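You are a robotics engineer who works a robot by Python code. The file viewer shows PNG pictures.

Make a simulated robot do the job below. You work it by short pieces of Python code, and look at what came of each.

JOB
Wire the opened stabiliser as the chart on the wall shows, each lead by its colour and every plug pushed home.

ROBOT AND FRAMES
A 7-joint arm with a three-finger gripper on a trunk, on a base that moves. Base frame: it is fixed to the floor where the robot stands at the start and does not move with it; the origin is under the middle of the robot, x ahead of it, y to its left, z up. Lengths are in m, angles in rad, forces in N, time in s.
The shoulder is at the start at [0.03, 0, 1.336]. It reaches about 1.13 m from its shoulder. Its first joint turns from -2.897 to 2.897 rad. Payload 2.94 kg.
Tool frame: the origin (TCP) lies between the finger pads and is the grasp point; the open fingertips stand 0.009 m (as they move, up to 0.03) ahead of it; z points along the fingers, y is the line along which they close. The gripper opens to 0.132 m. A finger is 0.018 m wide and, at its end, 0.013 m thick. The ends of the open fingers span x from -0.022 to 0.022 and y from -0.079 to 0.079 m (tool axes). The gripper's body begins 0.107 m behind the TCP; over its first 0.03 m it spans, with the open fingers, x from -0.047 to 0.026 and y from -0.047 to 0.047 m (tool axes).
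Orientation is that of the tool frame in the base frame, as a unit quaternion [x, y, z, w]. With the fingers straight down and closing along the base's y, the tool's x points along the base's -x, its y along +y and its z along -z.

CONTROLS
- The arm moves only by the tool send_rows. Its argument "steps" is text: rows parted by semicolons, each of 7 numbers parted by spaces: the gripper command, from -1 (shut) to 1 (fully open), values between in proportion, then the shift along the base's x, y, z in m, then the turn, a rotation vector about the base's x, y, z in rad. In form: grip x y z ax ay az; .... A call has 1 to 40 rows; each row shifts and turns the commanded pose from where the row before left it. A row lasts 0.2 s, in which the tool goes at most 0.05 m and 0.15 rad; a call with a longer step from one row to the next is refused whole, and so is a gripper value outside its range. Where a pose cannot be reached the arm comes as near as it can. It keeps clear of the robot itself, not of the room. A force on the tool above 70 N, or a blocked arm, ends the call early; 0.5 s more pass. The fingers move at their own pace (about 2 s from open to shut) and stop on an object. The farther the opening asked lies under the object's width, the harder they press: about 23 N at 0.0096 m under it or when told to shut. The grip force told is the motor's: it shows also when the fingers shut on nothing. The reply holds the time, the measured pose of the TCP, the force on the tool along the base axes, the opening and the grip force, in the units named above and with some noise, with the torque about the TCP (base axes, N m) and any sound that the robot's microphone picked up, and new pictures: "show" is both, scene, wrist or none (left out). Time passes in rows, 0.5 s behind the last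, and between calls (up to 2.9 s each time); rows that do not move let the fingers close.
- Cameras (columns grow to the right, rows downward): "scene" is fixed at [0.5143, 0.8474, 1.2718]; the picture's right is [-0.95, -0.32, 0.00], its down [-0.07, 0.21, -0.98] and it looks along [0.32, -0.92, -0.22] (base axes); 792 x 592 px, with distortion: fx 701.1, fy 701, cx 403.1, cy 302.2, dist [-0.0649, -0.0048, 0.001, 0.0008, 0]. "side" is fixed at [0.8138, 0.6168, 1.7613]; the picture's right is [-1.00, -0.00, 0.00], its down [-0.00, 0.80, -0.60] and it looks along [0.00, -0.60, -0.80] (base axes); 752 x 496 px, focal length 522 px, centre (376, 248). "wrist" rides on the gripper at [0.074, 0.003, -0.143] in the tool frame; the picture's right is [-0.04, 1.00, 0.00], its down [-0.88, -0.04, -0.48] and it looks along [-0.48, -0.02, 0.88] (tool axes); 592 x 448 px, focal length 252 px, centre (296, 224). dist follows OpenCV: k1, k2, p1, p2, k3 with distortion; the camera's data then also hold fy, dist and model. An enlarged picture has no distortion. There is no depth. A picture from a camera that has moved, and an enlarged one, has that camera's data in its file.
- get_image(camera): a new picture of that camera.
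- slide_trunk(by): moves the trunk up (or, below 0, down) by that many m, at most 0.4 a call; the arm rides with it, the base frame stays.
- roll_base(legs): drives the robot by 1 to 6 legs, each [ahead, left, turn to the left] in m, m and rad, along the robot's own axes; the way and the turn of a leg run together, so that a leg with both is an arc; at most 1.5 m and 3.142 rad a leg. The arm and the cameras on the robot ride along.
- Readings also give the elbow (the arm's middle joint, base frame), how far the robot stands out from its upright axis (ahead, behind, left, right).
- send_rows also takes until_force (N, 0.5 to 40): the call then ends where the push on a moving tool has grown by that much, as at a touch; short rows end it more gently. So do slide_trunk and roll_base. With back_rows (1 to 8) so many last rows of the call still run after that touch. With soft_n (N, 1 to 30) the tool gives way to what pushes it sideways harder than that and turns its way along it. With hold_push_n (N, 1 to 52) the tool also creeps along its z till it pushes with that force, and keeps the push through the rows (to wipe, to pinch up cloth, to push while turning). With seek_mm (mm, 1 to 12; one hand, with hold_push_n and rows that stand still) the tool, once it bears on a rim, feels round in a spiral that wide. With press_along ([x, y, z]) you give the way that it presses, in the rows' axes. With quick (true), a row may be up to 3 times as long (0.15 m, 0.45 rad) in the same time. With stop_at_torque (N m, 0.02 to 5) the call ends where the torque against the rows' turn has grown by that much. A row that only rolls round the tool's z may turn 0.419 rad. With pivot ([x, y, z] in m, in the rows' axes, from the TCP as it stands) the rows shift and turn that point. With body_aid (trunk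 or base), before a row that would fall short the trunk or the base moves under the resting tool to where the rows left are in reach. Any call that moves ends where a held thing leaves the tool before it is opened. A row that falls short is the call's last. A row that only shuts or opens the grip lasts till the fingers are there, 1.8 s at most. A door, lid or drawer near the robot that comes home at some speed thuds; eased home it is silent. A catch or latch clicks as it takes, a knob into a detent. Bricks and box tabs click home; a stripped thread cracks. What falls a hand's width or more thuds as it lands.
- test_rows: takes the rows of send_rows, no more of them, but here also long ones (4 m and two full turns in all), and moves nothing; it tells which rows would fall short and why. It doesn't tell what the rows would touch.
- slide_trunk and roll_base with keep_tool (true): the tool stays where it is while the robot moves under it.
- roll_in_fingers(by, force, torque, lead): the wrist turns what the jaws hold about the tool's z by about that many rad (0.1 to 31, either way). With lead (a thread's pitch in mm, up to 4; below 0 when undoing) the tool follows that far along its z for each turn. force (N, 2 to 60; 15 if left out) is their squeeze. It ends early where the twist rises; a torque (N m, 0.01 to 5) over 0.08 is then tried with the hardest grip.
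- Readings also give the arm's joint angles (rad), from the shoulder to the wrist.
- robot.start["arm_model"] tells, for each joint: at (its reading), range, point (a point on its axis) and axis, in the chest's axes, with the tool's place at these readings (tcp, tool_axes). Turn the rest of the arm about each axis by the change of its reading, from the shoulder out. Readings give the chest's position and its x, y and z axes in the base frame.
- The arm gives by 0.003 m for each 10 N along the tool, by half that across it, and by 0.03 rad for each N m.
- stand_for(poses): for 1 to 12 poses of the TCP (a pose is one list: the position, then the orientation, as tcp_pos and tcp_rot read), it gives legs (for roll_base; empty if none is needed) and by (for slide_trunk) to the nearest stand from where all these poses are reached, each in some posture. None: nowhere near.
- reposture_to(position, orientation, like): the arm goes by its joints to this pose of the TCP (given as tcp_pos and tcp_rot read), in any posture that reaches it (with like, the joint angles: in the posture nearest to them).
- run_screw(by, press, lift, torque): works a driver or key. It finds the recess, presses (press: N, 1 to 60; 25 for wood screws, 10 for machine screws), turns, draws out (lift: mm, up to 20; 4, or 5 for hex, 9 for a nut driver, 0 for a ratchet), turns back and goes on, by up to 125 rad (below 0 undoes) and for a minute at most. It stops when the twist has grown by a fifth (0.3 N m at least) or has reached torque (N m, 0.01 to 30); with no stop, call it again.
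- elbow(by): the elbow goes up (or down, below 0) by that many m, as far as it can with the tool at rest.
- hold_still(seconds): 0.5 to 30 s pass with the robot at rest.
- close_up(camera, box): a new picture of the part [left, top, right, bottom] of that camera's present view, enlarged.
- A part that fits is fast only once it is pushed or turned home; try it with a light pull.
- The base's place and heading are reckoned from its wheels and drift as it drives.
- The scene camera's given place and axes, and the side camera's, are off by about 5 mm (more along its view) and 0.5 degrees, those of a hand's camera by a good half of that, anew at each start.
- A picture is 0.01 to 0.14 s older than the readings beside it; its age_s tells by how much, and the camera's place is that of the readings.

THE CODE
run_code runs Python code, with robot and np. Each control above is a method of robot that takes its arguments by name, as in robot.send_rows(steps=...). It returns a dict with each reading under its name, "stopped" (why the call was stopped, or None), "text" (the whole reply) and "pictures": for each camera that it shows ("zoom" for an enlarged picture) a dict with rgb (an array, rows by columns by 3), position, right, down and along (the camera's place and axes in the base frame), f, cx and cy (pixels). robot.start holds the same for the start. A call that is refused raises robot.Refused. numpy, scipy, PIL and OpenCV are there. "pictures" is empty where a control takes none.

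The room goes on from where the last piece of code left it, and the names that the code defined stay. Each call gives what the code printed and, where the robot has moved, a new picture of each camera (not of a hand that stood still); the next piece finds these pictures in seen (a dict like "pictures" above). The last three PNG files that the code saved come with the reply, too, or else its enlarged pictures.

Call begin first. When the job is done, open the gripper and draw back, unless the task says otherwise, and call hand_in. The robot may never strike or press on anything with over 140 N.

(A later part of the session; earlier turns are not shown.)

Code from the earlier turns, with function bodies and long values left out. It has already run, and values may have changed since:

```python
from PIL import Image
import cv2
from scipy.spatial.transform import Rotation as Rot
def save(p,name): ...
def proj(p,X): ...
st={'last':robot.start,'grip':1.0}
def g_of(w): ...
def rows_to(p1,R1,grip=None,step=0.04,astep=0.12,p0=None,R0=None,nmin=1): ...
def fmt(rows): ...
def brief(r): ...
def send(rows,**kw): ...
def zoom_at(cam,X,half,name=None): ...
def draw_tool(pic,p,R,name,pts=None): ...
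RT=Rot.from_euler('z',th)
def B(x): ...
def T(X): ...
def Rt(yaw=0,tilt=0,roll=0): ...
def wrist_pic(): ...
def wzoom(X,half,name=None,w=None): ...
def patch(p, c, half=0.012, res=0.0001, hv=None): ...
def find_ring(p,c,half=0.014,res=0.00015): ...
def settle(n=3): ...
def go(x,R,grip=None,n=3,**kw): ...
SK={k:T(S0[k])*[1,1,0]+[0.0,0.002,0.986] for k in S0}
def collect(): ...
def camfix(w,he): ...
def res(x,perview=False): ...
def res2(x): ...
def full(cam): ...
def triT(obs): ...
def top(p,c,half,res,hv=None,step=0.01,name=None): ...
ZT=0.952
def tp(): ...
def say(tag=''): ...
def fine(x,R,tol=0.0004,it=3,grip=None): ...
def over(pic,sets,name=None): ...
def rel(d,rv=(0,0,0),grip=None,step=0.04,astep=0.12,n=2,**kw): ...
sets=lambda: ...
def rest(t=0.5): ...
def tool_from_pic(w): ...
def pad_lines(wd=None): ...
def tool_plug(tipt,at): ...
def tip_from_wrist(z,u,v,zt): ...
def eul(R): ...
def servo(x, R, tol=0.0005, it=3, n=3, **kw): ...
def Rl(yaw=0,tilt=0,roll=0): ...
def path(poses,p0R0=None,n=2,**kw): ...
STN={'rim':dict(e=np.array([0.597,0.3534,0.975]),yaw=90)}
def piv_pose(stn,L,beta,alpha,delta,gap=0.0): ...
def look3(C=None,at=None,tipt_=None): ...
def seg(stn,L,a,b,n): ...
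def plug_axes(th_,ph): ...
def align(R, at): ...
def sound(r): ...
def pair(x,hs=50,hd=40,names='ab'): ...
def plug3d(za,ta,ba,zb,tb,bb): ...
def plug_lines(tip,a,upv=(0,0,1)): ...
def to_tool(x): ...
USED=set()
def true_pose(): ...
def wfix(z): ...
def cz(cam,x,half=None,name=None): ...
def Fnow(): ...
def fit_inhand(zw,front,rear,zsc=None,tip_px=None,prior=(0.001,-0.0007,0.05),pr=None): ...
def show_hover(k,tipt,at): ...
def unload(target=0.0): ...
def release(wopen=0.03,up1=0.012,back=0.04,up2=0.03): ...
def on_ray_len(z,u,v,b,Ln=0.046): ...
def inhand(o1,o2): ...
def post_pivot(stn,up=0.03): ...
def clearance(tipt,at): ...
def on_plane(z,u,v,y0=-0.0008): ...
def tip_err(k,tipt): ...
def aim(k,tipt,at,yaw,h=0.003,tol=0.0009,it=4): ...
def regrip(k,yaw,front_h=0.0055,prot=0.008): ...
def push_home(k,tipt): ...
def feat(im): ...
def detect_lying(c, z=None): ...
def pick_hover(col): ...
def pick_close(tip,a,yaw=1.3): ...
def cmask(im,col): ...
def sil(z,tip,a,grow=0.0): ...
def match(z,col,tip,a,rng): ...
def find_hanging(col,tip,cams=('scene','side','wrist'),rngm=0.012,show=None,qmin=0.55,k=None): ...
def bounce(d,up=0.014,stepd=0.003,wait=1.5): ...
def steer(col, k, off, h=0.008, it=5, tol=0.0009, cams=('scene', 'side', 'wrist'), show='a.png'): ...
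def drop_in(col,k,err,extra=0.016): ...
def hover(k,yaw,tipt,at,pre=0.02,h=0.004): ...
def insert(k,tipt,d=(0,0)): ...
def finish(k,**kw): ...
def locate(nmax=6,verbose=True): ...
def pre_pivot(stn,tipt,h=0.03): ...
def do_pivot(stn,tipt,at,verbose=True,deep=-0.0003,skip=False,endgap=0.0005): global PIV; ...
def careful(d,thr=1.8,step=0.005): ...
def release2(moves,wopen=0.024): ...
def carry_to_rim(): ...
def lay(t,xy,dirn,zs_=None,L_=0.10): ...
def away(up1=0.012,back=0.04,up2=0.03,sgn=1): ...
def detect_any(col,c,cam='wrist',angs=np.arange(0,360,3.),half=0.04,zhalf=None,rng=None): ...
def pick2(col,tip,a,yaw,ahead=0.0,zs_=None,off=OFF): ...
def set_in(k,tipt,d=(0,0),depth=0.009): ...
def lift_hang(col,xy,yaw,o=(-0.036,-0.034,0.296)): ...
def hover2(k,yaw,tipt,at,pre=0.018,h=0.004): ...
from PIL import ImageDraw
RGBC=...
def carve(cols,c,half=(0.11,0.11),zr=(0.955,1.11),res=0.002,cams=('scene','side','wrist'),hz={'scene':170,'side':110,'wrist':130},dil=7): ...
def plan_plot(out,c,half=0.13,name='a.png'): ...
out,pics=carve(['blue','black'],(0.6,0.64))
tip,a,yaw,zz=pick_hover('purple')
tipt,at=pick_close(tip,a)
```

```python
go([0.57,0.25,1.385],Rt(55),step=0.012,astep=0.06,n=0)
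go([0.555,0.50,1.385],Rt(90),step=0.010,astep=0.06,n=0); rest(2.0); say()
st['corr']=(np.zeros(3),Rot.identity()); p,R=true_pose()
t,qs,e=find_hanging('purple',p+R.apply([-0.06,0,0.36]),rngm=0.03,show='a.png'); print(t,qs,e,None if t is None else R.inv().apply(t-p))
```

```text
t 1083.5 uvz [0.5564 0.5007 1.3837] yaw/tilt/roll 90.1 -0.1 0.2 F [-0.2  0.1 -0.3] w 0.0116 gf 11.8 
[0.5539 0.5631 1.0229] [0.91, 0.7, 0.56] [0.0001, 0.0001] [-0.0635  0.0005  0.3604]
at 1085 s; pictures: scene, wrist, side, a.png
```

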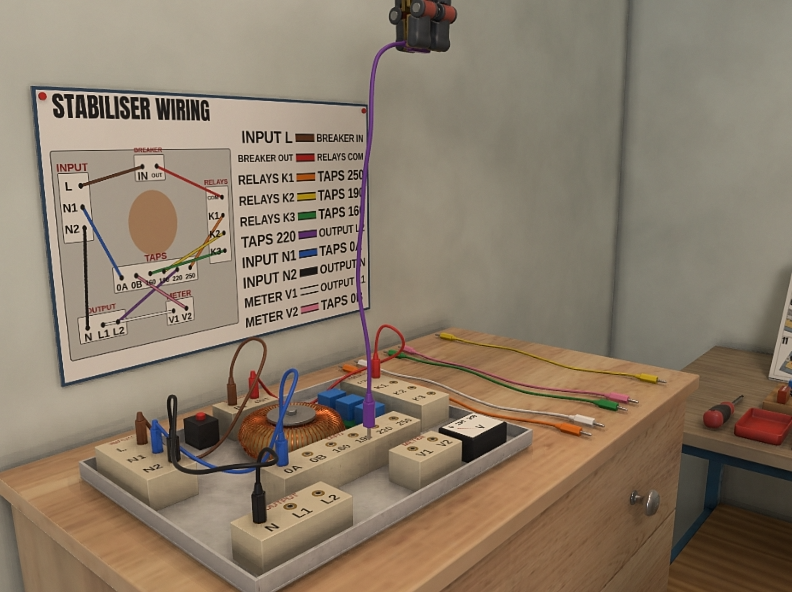

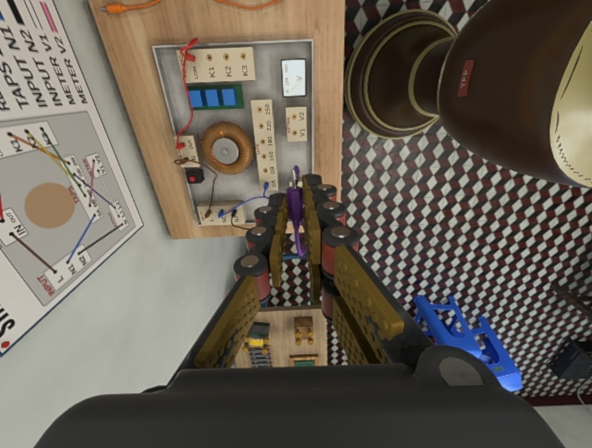

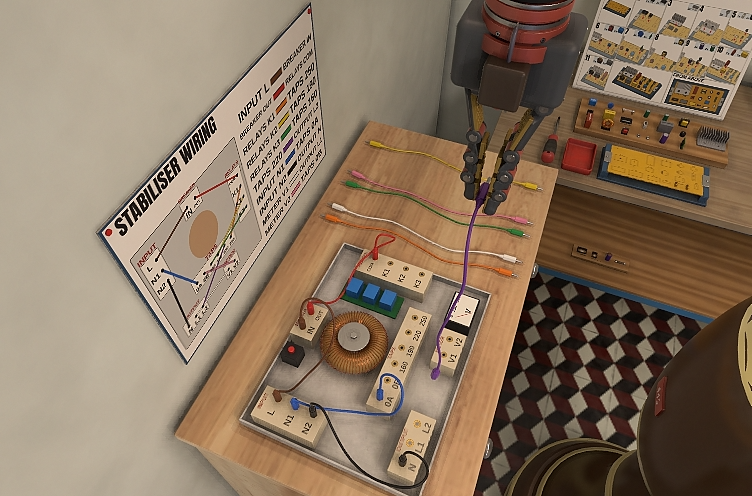

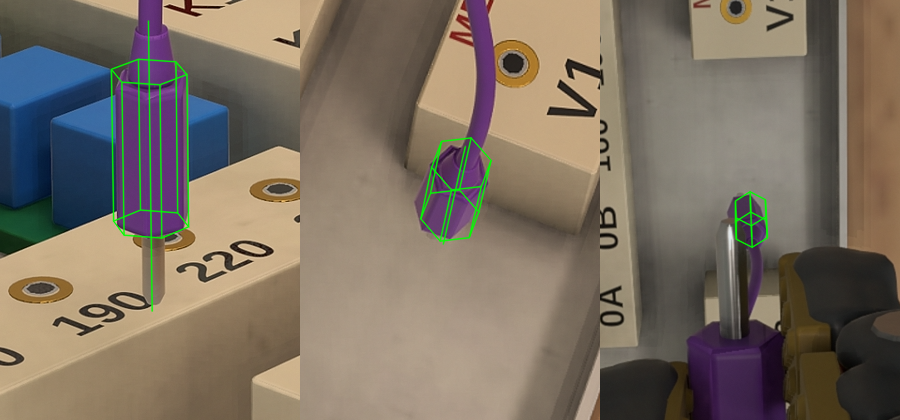

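```python
lay(t,(0.556,0.58),(0.15,-1),zs_=0.956,L_=0.04)
go([0.597,0.38,1.12],Rt(90),step=0.012,n=0)
stn=STN['rim']; pre_pivot(stn,tipt); say()
ok=do_pivot(stn,tipt,at)
if ok: zs=post_pivot(stn)
```

```text
locate 3 d mm [-1.7  0.5  1.3] rot deg [ 0.    0.01 -0.02] rms 0.33
 t 1098.4 uvz [0.5963 0.3618 1.0424] yaw/tilt/roll 89.6 49.1 0.7 F [-0.1  0.1 -0.1] w 0.0116 gf 11.6 
start err [ 0.6 -0.4 -1. ] F [0.3 0.2 0.1] | 20: err [-0.6  3.2  0.1] F [ 1.4  8.2 -2.2] w 0.0116 | 42: err [ 2.1  1.1 -1.4] F [-0.2  2.4 -0.5] w 0.0110 | 66: err [-0.3  2.2 -1.2] F [-0.3  1.7 -0.1] w 0.0107 | 90: err [ 1.7  1.8 -0. ] F [-0.2  1.1  1.8] w 0.0099
 t 1114.6 uvz [0.599  0.3591 1.0493] yaw/tilt/roll 90.3 -0.3 0.4 F [ 0.1  0.2 -0.1] w 0.0099 gf 22.9 
locate 6 d mm [-0.5  0.3 -0.4] rot deg [0.03 0.01 0.03] rms 0.11
at 1115 s; pictures: scene, wrist, side, a.png, b.png
```

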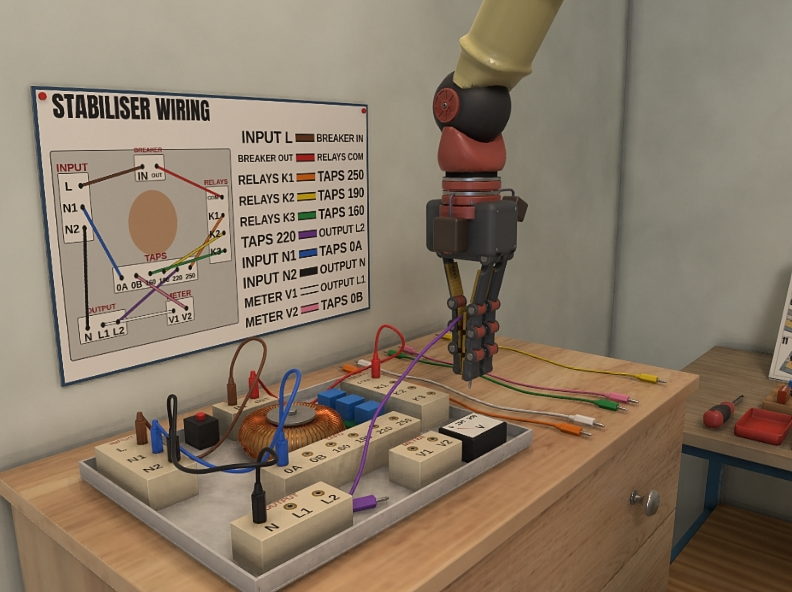

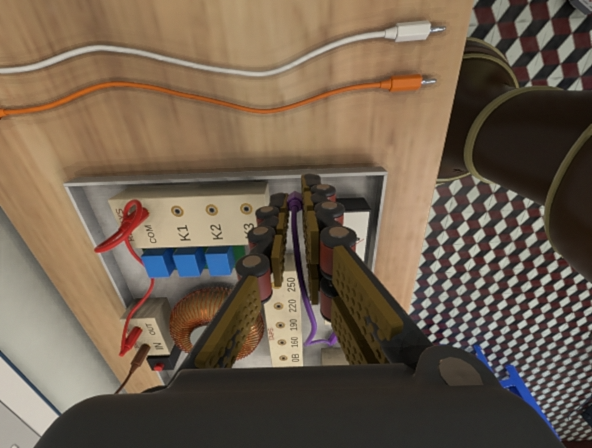

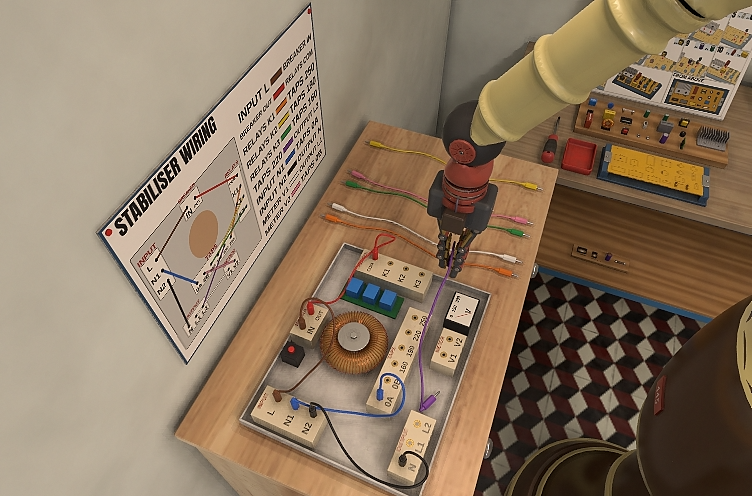

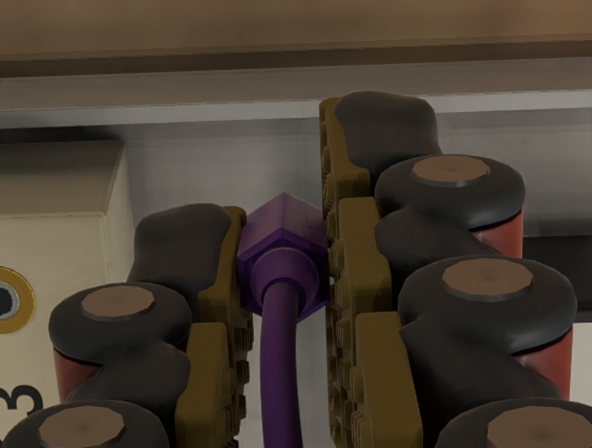

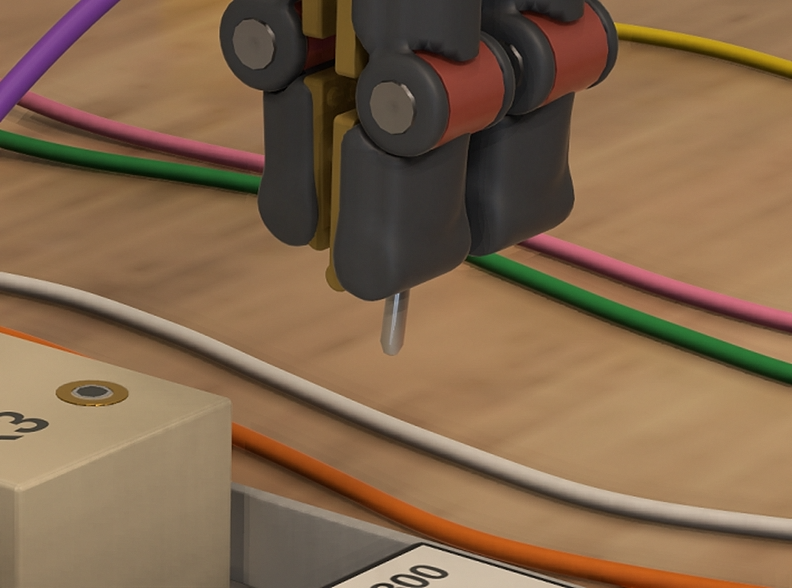

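```python
tipt,at=fit_inhand(zs[0],(284,193),(284,227),zs[1],(391,354),prior=(0.001,-0.0007,0.042)); clearance(tipt,at)
save(np.hstack([over(zs[0],[(tool_plug(tipt,at),(0,255,0))])[:,100:500],over(zs[1],[(tool_plug(tipt,at),(0,255,0))])[70:518,150:650]]),'a.png')
```

```text
tip [ 0.0007 -0.0004  0.0425] angles [-11.9465   0.3263] res [ 0.3 -0.3 -0.1  0.1 -0.6 -0.2]
lead above front face 4.1 mm, beside axis 18.0
trail above front face -5.0 mm, beside axis -25.1
thumb- above front face -2.3 mm, beside axis -12.4
at 1115 s; pictures: a.png
```

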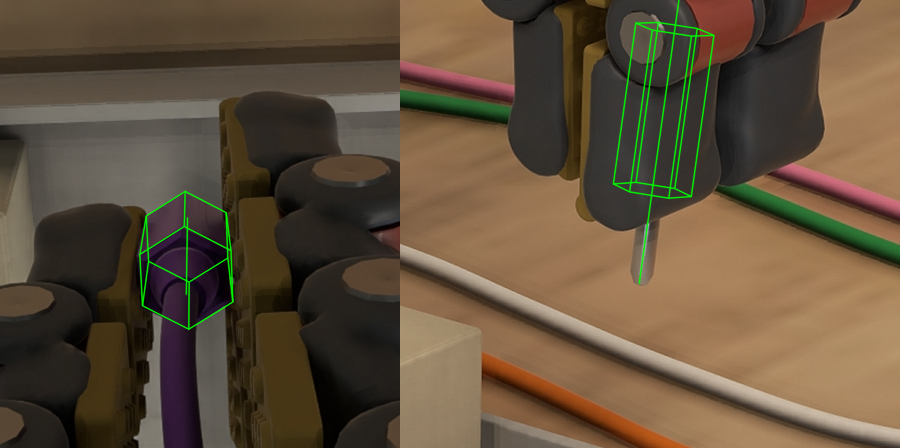

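```python
go([0.575,0.46,1.17],Rt(90),step=0.012,n=0)
go([0.56,0.52,1.25],Rt(90),step=0.010,n=0)
go([0.56,0.52,1.33],Rt(85),step=0.010,n=0)
go([0.52,0.47,1.33],Rt(0),step=0.010,astep=0.07,n=0)
go([0.50,0.44,1.33],Rt(-100),step=0.010,astep=0.07,n=0); rest(2.5); say()
st['corr']=(np.zeros(3),Rot.identity()); p,R=true_pose()
t,qs,e=find_hanging('purple',p+R.apply([-0.045,-0.005,0.25]),rngm=0.035,show='a.png'); print(t,qs,e,None if t is None else R.inv().apply(t-p))
```

```text
t 1136.5 uvz [0.4998 0.4392 1.3308] yaw/tilt/roll -99.9 -0.1 0.1 F [ 0.  -0.  -0.4] w 0.0099 gf 23.2 
[0.494  0.3986 1.05  ] [0.88, 0.77, 0.68] [0.0003, 0.0003] [-0.0393  0.0014  0.2803]
at 1136 s; pictures: scene, wrist, side, a.png
```

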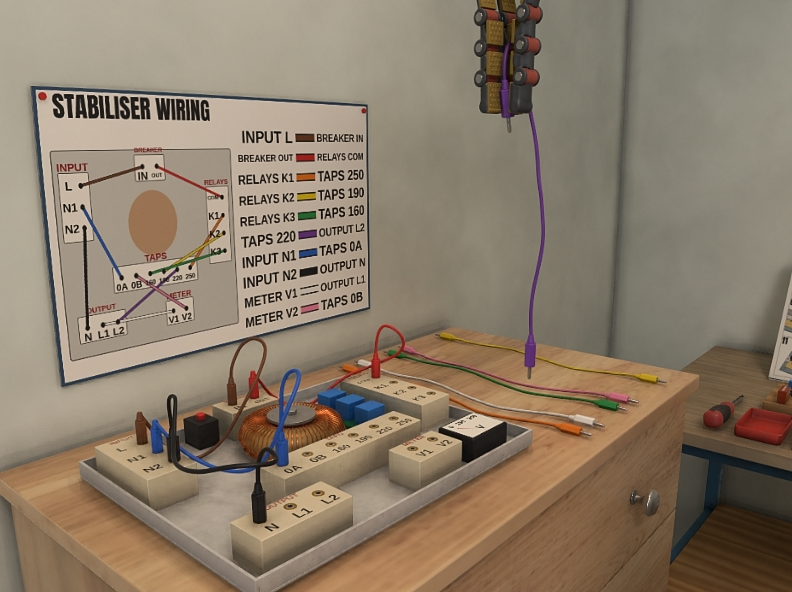

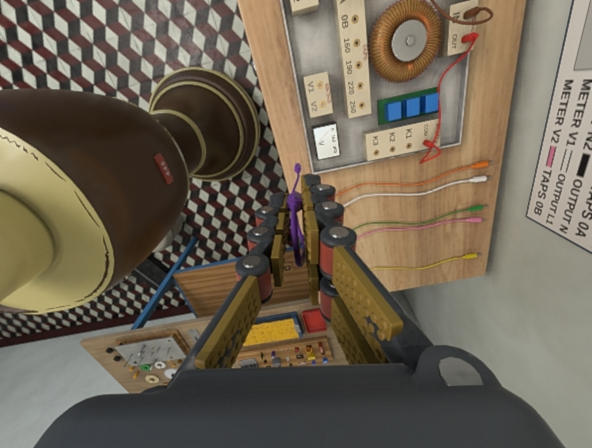

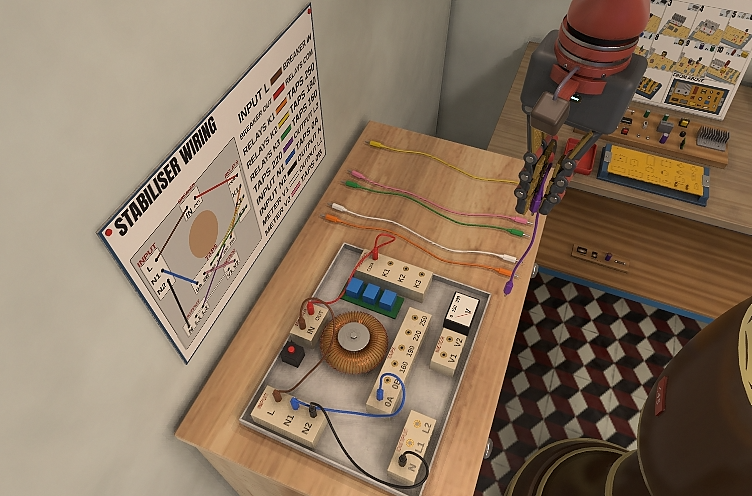

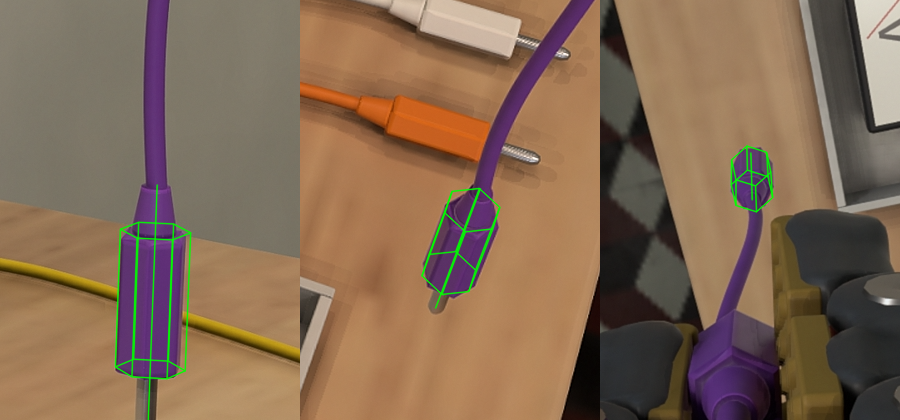

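```python
lay(t,(0.485,0.372),(0.03,1))
Ri=align(Rl(-98),at)
go(np.array([0.525,0.57,1.045])-Ri.apply(tipt),RT*Ri,step=0.008,astep=0.06,n=0)
hover2('L2',-98,tipt,at); zs=show_hover('L2',tipt,at); say()
```

```text
locate 4 d mm [-0.6  1.   1.3] rot deg [ 0.01 -0.03  0.02] rms 0.49
tip err mm [ 0.1 -0.1  3.7] F [-0.   0.3 -0.3] iters 1
 t 1152.3 uvz [0.5556 0.6179 1.0399] yaw/tilt/roll -98.1 -11.7 0.4 F [-0.   0.3 -0.3] w 0.0099 gf 22.7
at 1153 s; pictures: scene, wrist, side, a.png
```

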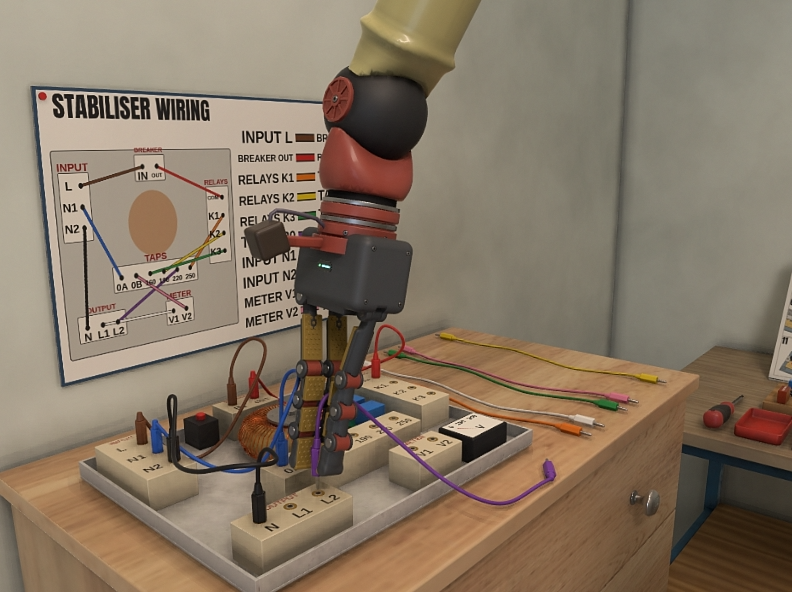

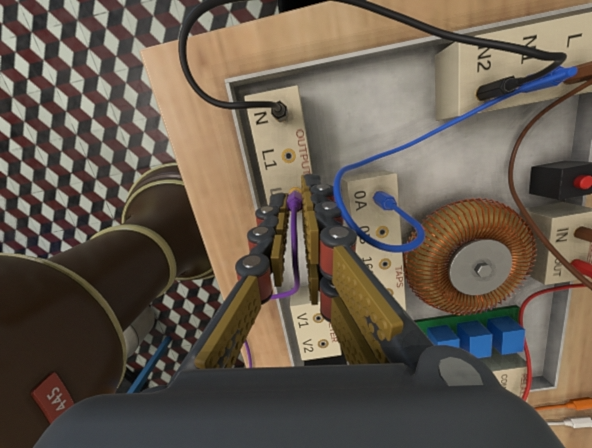

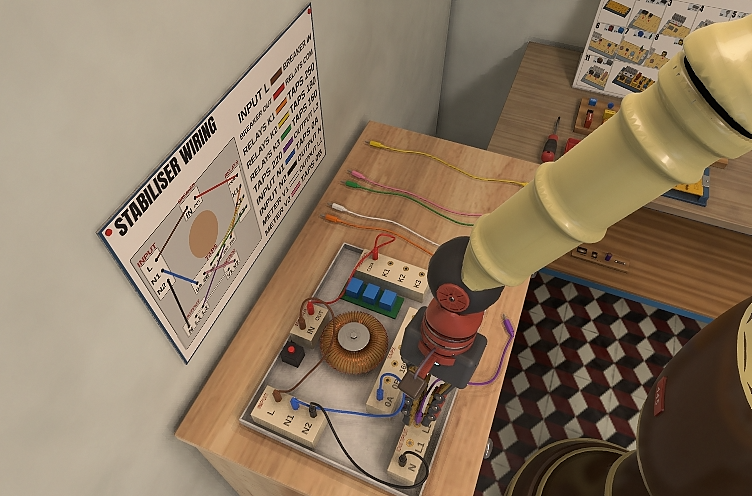

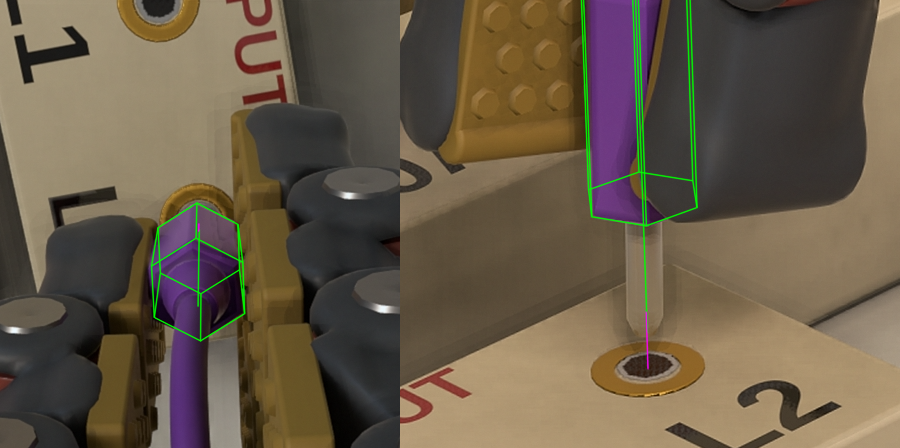

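```python
c=np.array([0.47,0.385,ZT+0.005])
tp_,a_,y_,q,zz=detect_any('purple',c,'side',np.arange(40,140,3.)); print(tp_,a_,y_,q, tp_-a_*0.026)
save(over(zz,[(plug_lines(tp_,a_),(0,255,0))]),'a.png')
z2=cz('scene',c+[0,0.04,0],90); save(over(z2,[(plug_lines(tp_,a_),(0,255,0))]),'b.png')
```

```text
[0.4859 0.3709 0.957 ] [ 0.5878 -0.809  -0.    ] 126.0 0.9138461538461539 [0.4706 0.3919 0.957 ]
at 1153 s; pictures: a.png, b.png
```

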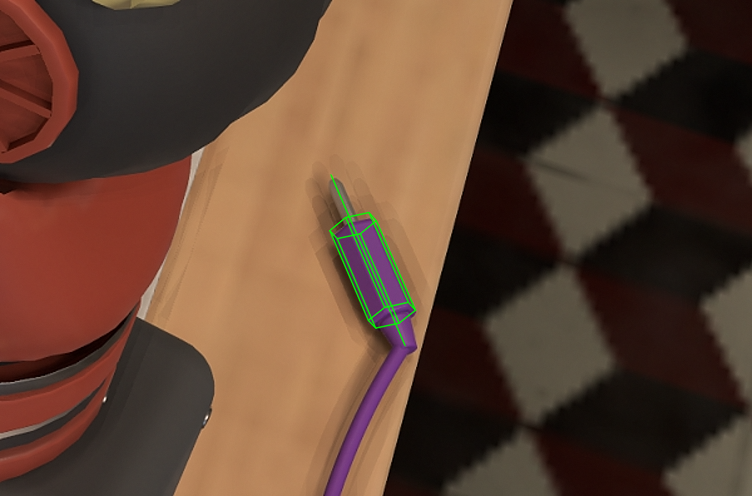

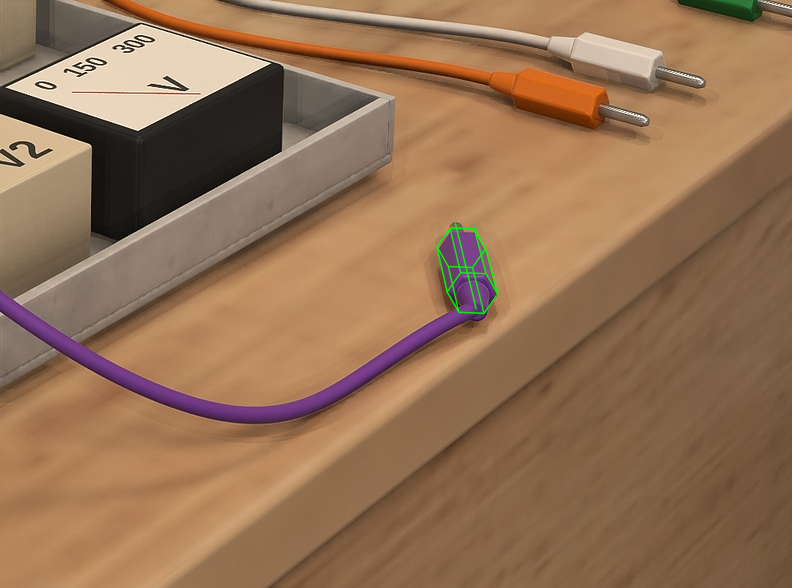

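```python
ok=set_in('L2',tipt,d=(0,-0.0002))
if ok:
    tipt=regrip('L2',-98,prot=0.009); at=np.array([0,0,1.])
    zs=show_hover('L2',tipt,at); say()
```

```text
entered [ 0.2  0.2 -4.6] [-1.  -1.4  2.5]
set in [-0.4 -0.4 -9.2] [-1.8 -1.3  5.9]
regrip err [ 0.5 -0.7 -0.8] [-0.1 -0.5 -0.1]
 t 1162.4 uvz [0.5581 0.6279 1.036 ] yaw/tilt/roll -98.2 -0.2 -0.0 F [-0.1 -0.5 -0.1] w 0.0172 gf 0.2
at 1162 s; pictures: scene, wrist, side, a.png
```

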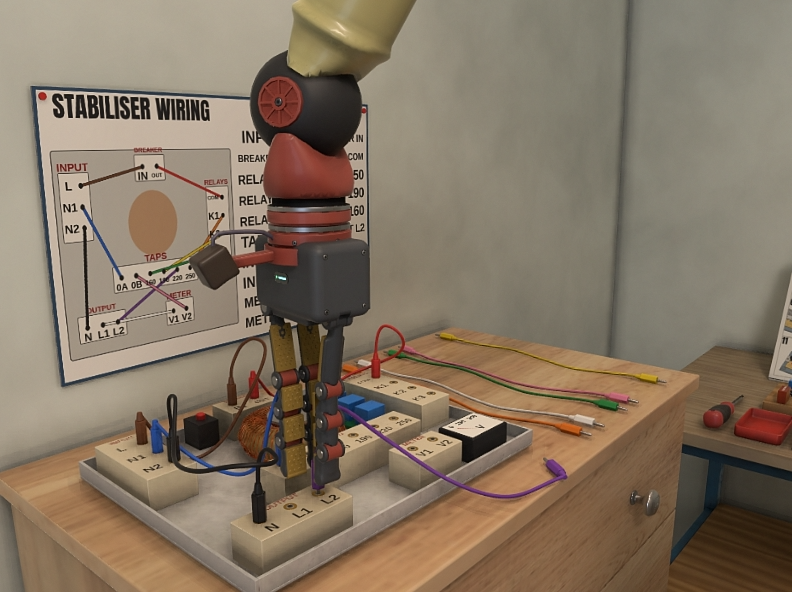

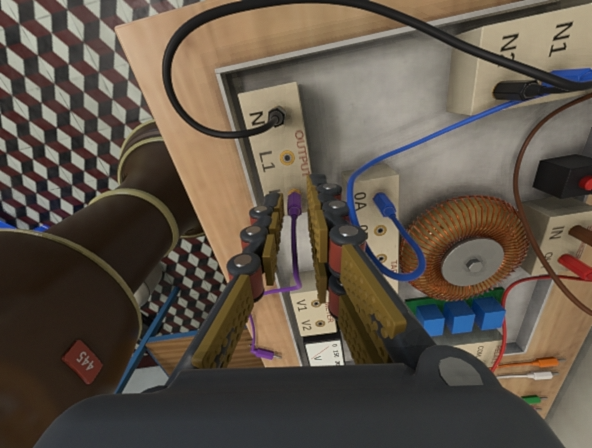

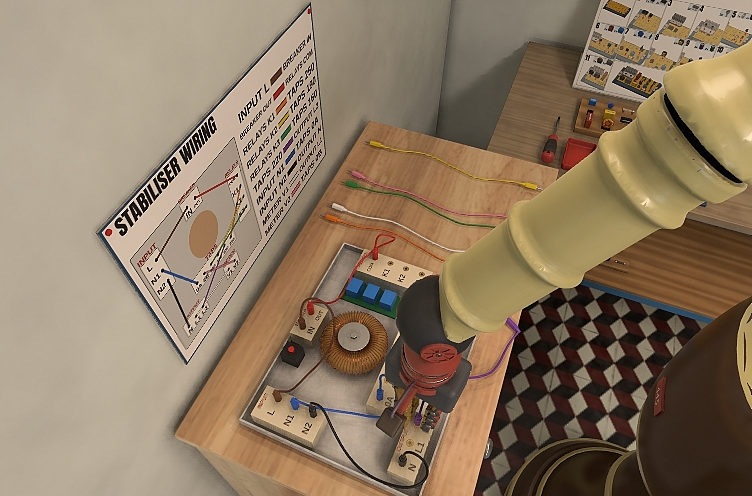

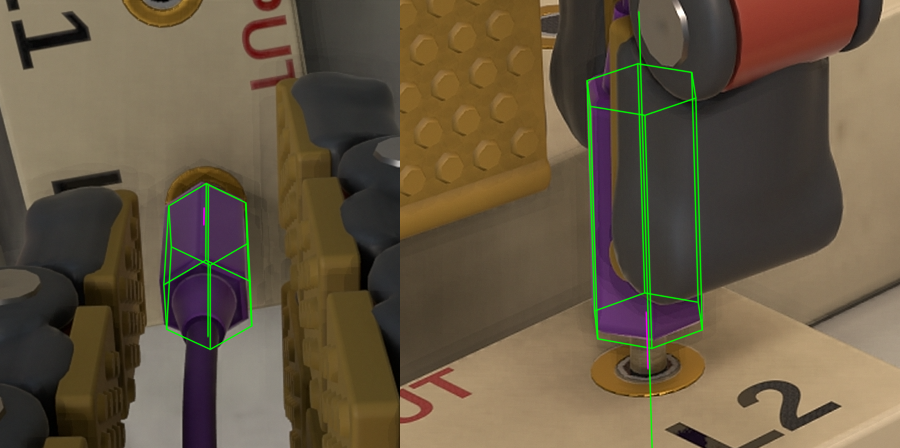

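```python
tp_,a_,y_,q,zz=detect_any('purple',c,'side',np.arange(90,200,3.)); print(tp_,a_,y_,q, tp_-a_*0.026)
save(over(zz,[(plug_lines(tp_,a_),(0,255,0))]),'a.png')
z2=cz('scene',c+[0,0.04,0],90); save(over(z2,[(plug_lines(tp_,a_),(0,255,0))]),'b.png')
```

```text
[0.489  0.3725 0.957 ] [ 0.8572 -0.515  -0.    ] 149.0 0.883489784649365 [0.4667 0.3859 0.957 ]
at 1162 s; pictures: a.png, b.png
```

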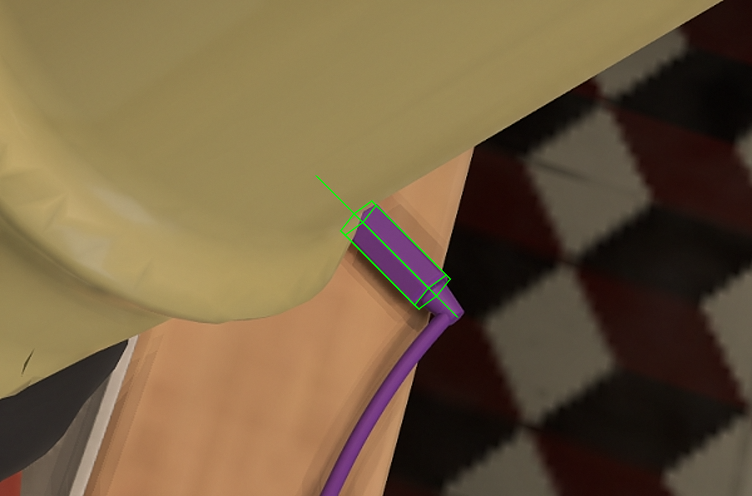

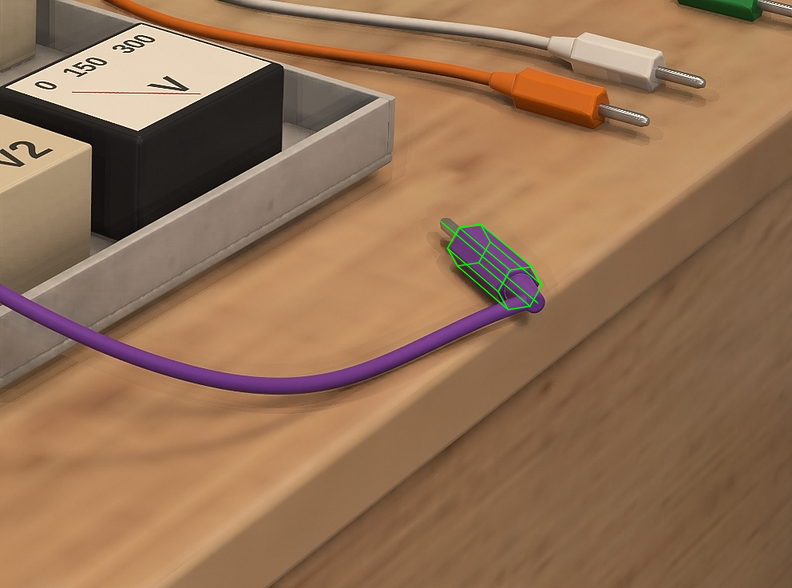

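```python
send([[-1,0,0,0,0,0,0]]*4); say()
true_pose(); p,R=st['true']
tipt=R.inv().apply(SK['L2']+[0,0,-0.0088]-p); print(tipt)
r=rel([0,0,0.02],step=0.002,n=2); say()
go([0.53,0.56,1.16],Rt(-98),step=0.010,n=0)
go([0.505,0.46,1.25],Rt(-98),step=0.010,n=0)
go([0.495,0.41,1.31],Rt(-98),step=0.008,n=0)
go([0.49,0.38,1.31],Rt(-98),step=0.006,n=0); rest(2.5); say()
st['corr']=(np.zeros(3),Rot.identity()); p,R=true_pose()
t,qs,e=find_hanging('purple',p+R.apply([-0.04,0,0.288]),rngm=0.03,show='a.png'); print(t,qs,e,None if t is None else R.inv().apply(t-p))
C=p+R.apply([0,0,0.04]); zs=[cz('wrist',C,50,'b.png'),cz('scene',C,50,'c.png')]
```

```text
t 1164.0 uvz [0.5581 0.6263 1.0362] yaw/tilt/roll -98.4 -0.1 -0.5 F [-1.7  0.3 -0.1] w 0.0074 gf 22.8 
[ 0.0002 -0.0003  0.0496]
 t 1166.7 uvz [0.5569 0.6273 1.0557] yaw/tilt/roll -98.2 -0.1 -0.1 F [-0.3 -0.   0.2] w 0.0074 gf 23.1 
 t 1179.9 uvz [0.4907 0.3798 1.3111] yaw/tilt/roll -97.8 -0.4 -0.2 F [-0.1  0.1 -0.4] w 0.0074 gf 23.0 
[0.4837 0.3337 1.017 ] [0.87, 0.78, 0.78] [0.0001, 0.0004, 0.0004] [-0.0472  0.0008  0.2945]
at 1180 s; pictures: scene, wrist, side, a.png, b.png, c.png
```

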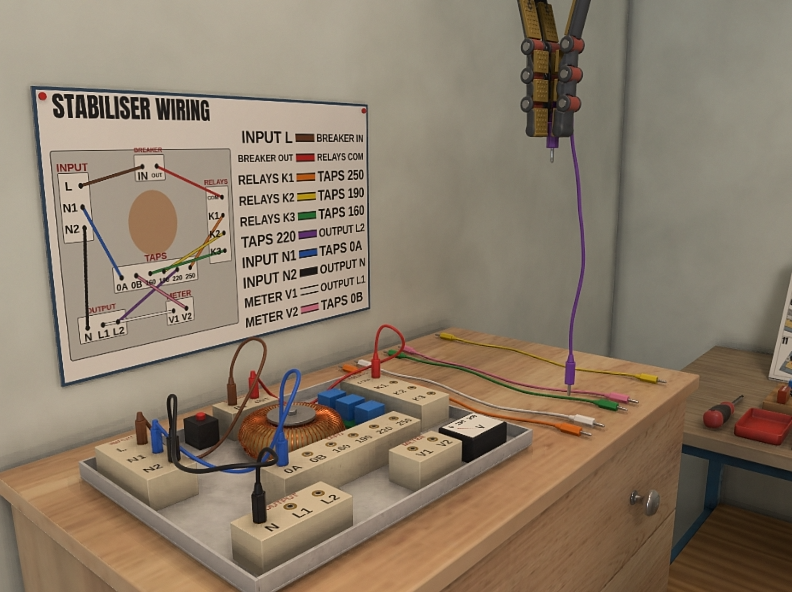

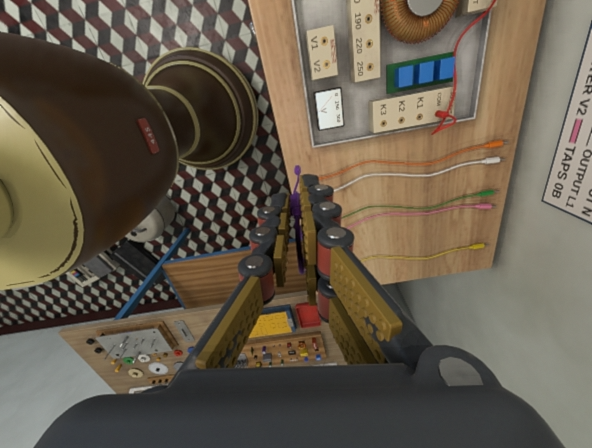

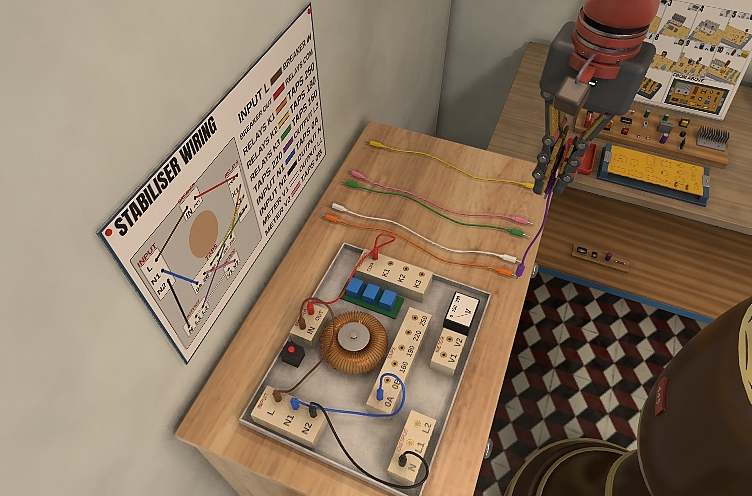

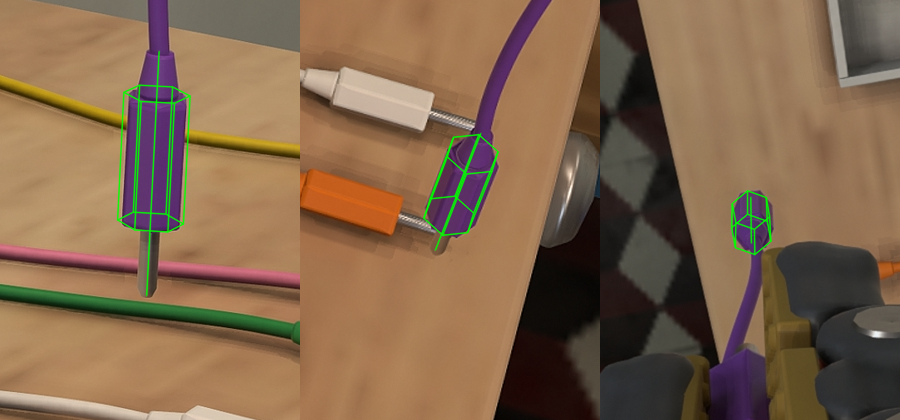

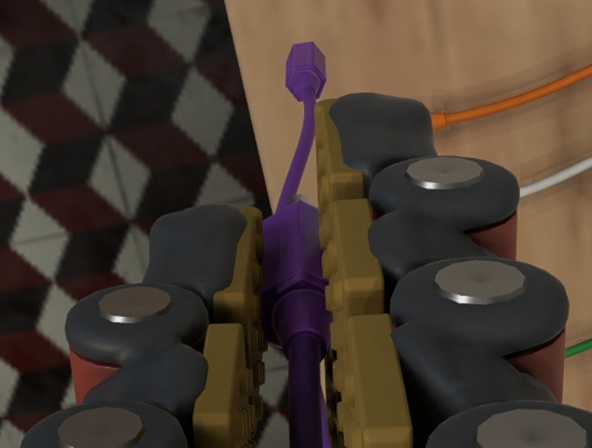

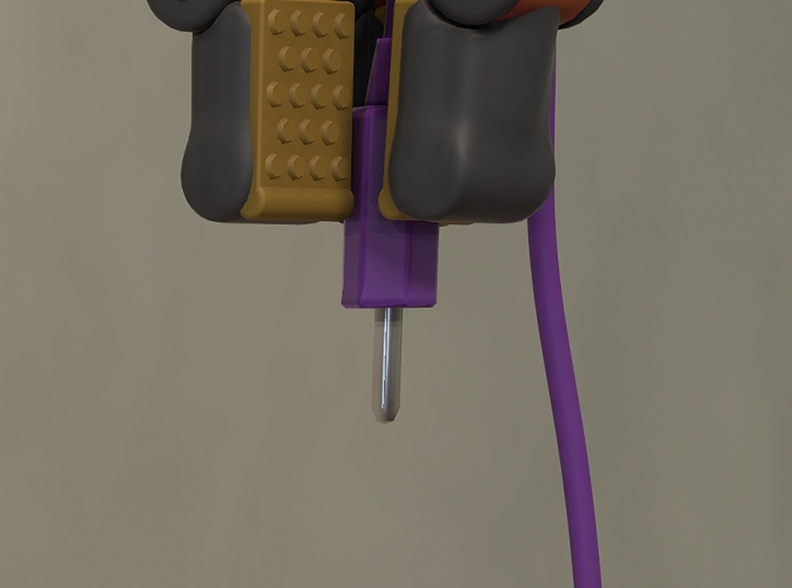

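```python
tipt,at=fit_inhand(zs[0],(300,200),(301,272),zs[1],(386,422),prior=(0.0,0.0005,0.05)); clearance(tipt,at)
lay(t,(0.488,0.325),(0.08,1))
Ri=align(Rl(-98),at)
go(np.array([0.515,0.57,1.05])-Ri.apply(tipt),RT*Ri,step=0.008,astep=0.06,n=0)
hover2('L2',-98,tipt,at); zs=show_hover('L2',tipt,at); say()
```

```text
tip [-0.0006  0.0004  0.0502] angles [-1.6099  0.5991] res [-0.7  0.7  0.2 -0.3 -1.2  0.2]
lead above front face 8.3 mm, beside axis 22.0
trail above front face 7.1 mm, beside axis -22.0
thumb- above front face 7.5 mm, beside axis -9.0
locate 3 d mm [-0.7  0.4 -1.2] rot deg [0.05 0.02 0.01] rms 0.23
tip err mm [0.1 0.1 4.4] F [ 0.2 -0.3 -0.6] iters 1
 t 1195.0 uvz [0.5557 0.6274 1.0502] yaw/tilt/roll -98.0 -1.6 0.2 F [ 0.2 -0.3 -0.6] w 0.0074 gf 23.3
at 1195 s; pictures: scene, wrist, side, a.png
```

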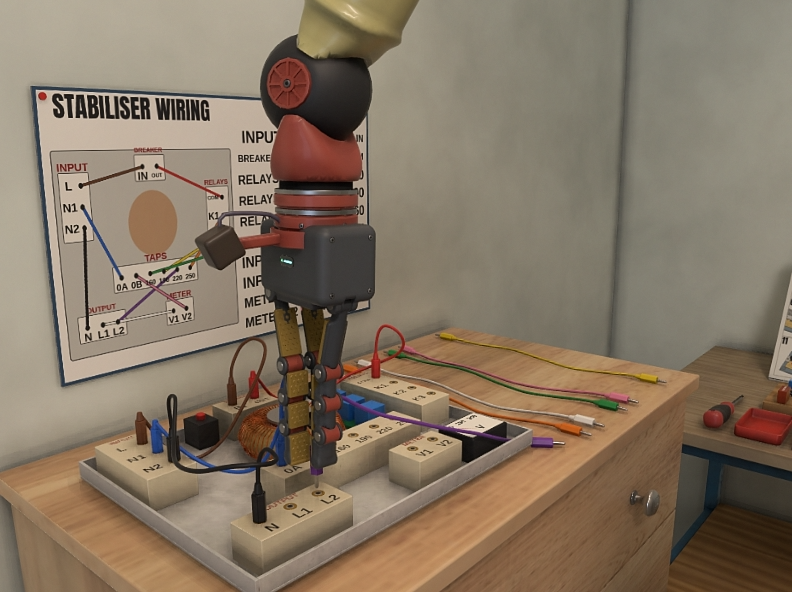

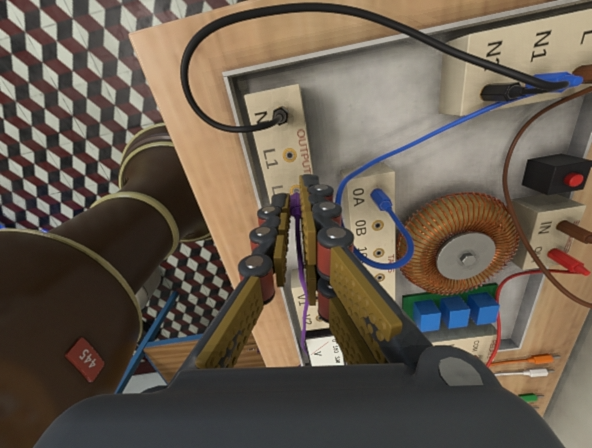

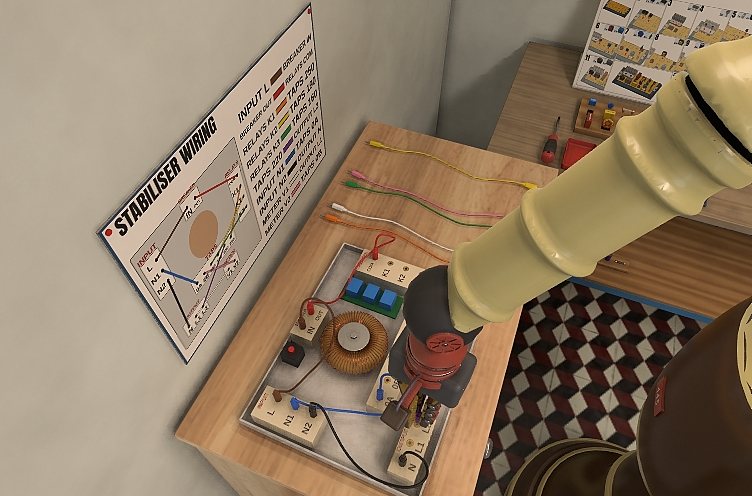

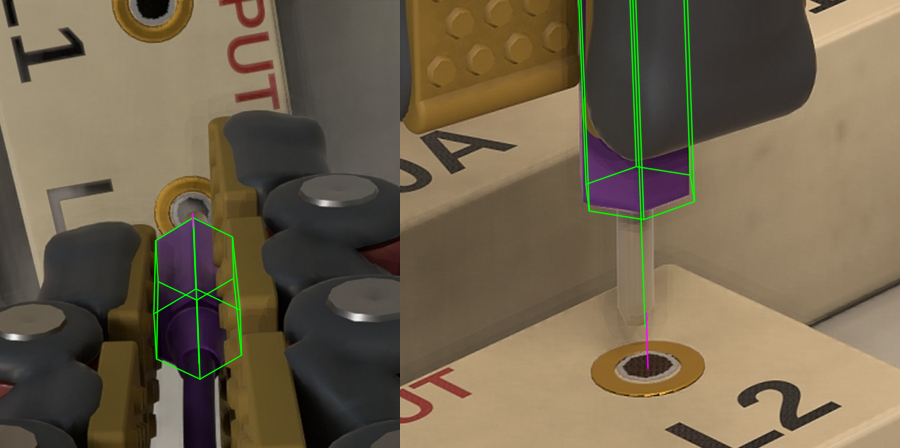

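```python
ok=insert('L2',tipt,d=(-0.001,-0.0003))
z2=cz('scene',np.array([0.50,0.36,0.96]),60,'b.png'); zs=show_hover('L2',tipt,at)
```

```text
entered [ 0.8 -1.2 -4.2] [ 1.4 -1.4  2. ] None
3.7mm [ 1.8 -0.   2.6] | 4.5mm [-0.2 -1.1  7.9] | 7.7mm [ 0.6 -2.6 10.3] | 10.6mm [1.  0.1 8. ] SNAP | 12.2mm [ 0.9 -0.   9.5] | 12.2mm [-1.1 -0.3 14.6]
tip now [  0.4  -1.5 -14.5] ['heard: snap'] None
at 1204 s; pictures: scene, wrist, side, b.png, a.png
```

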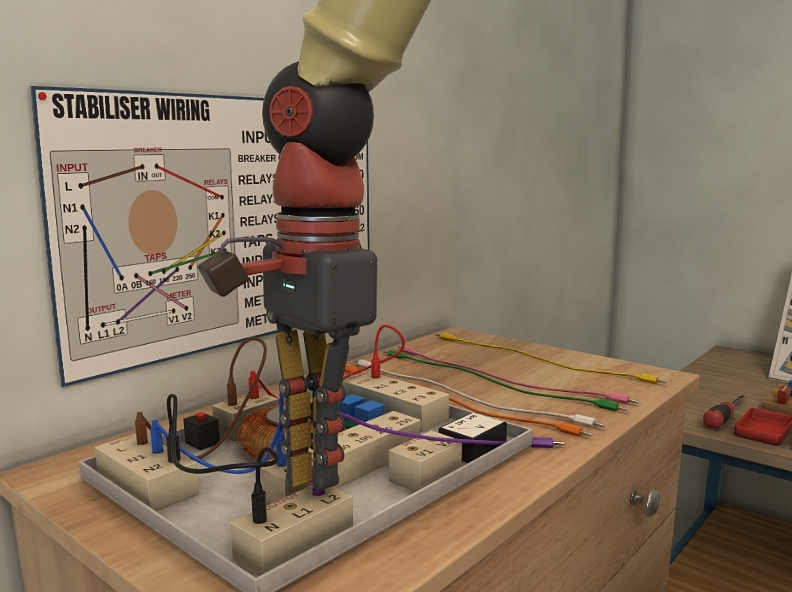

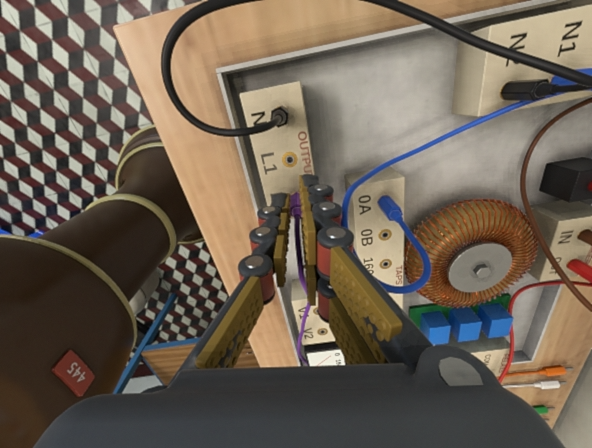

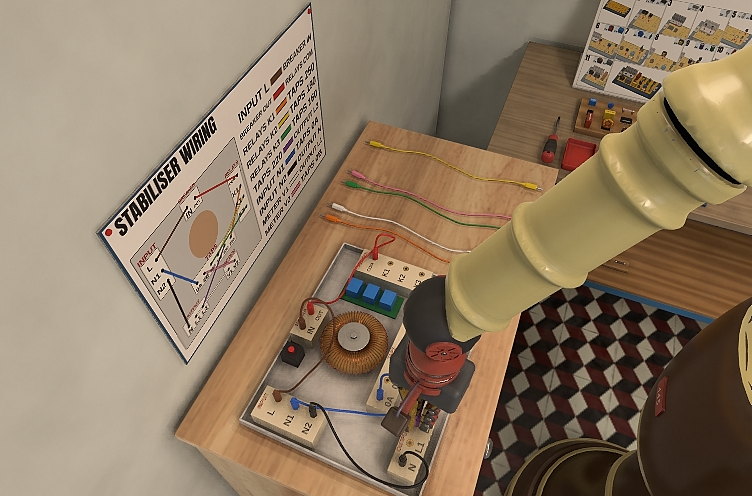

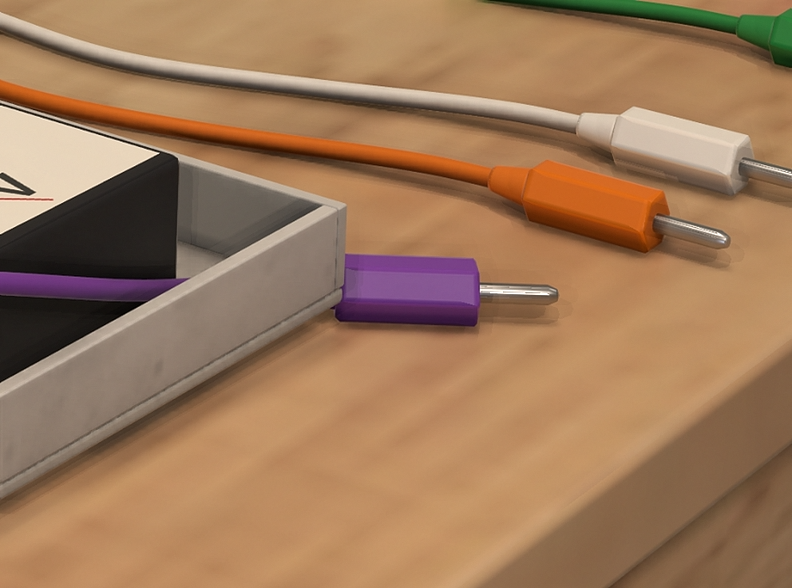

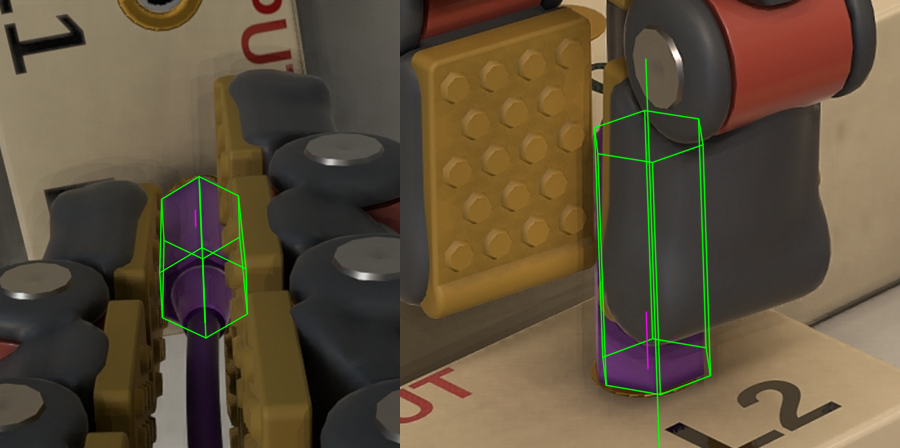

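```python
USED.add('L2')
ok=release2(away(0.002,0.028,0.0),wopen=0.017); print(ok)
if ok and careful([0,0,0.09]):
    rel([0,0,0.06],step=0.02,n=0); go([0.55,0.45,1.19],Rt(-20),step=0.025,astep=0.14,n=0)
    go([0.53,0.37,1.11],Rt(50),step=0.02,astep=0.14,n=3,grip=g_of(0.02)); st['corr']=(np.zeros(3),Rot.identity()); locate()
    c=np.array([0.505,0.335,ZT+0.005])
    tip,a,yaw,q,zz=detect_any('purple',c,'wrist',np.arange(0,140,3.)); print(tip,a,yaw,q)
    save(over(zz,[(plug_lines(tip,a),(0,255,0))]),'a.png')
    z2=cz('scene',c,60); save(over(z2,[(plug_lines(tip,a),(0,255,0))]),'b.png')
```

```text
unloaded F [1.7 0.6 0.3] [0.5552 0.6264 1.0286]
released t 1211.1 uvz [0.5602 0.6527 1.031 ] yaw/tilt/roll -98.1 -1.4 0.3 F [ 0.5 -0.6 -0.7] w 0.0164 gf 0.0 
True
locate 5 d mm [-1.2  0.1 -1.1] rot deg [ 0.02  0.06 -0.02] rms 0.23
[0.4903 0.3227 0.957 ] [-0.809  -0.5878 -0.    ] 36.0 0.9643155840535266
at 1222 s; pictures: scene, wrist, side, a.png, b.png
```

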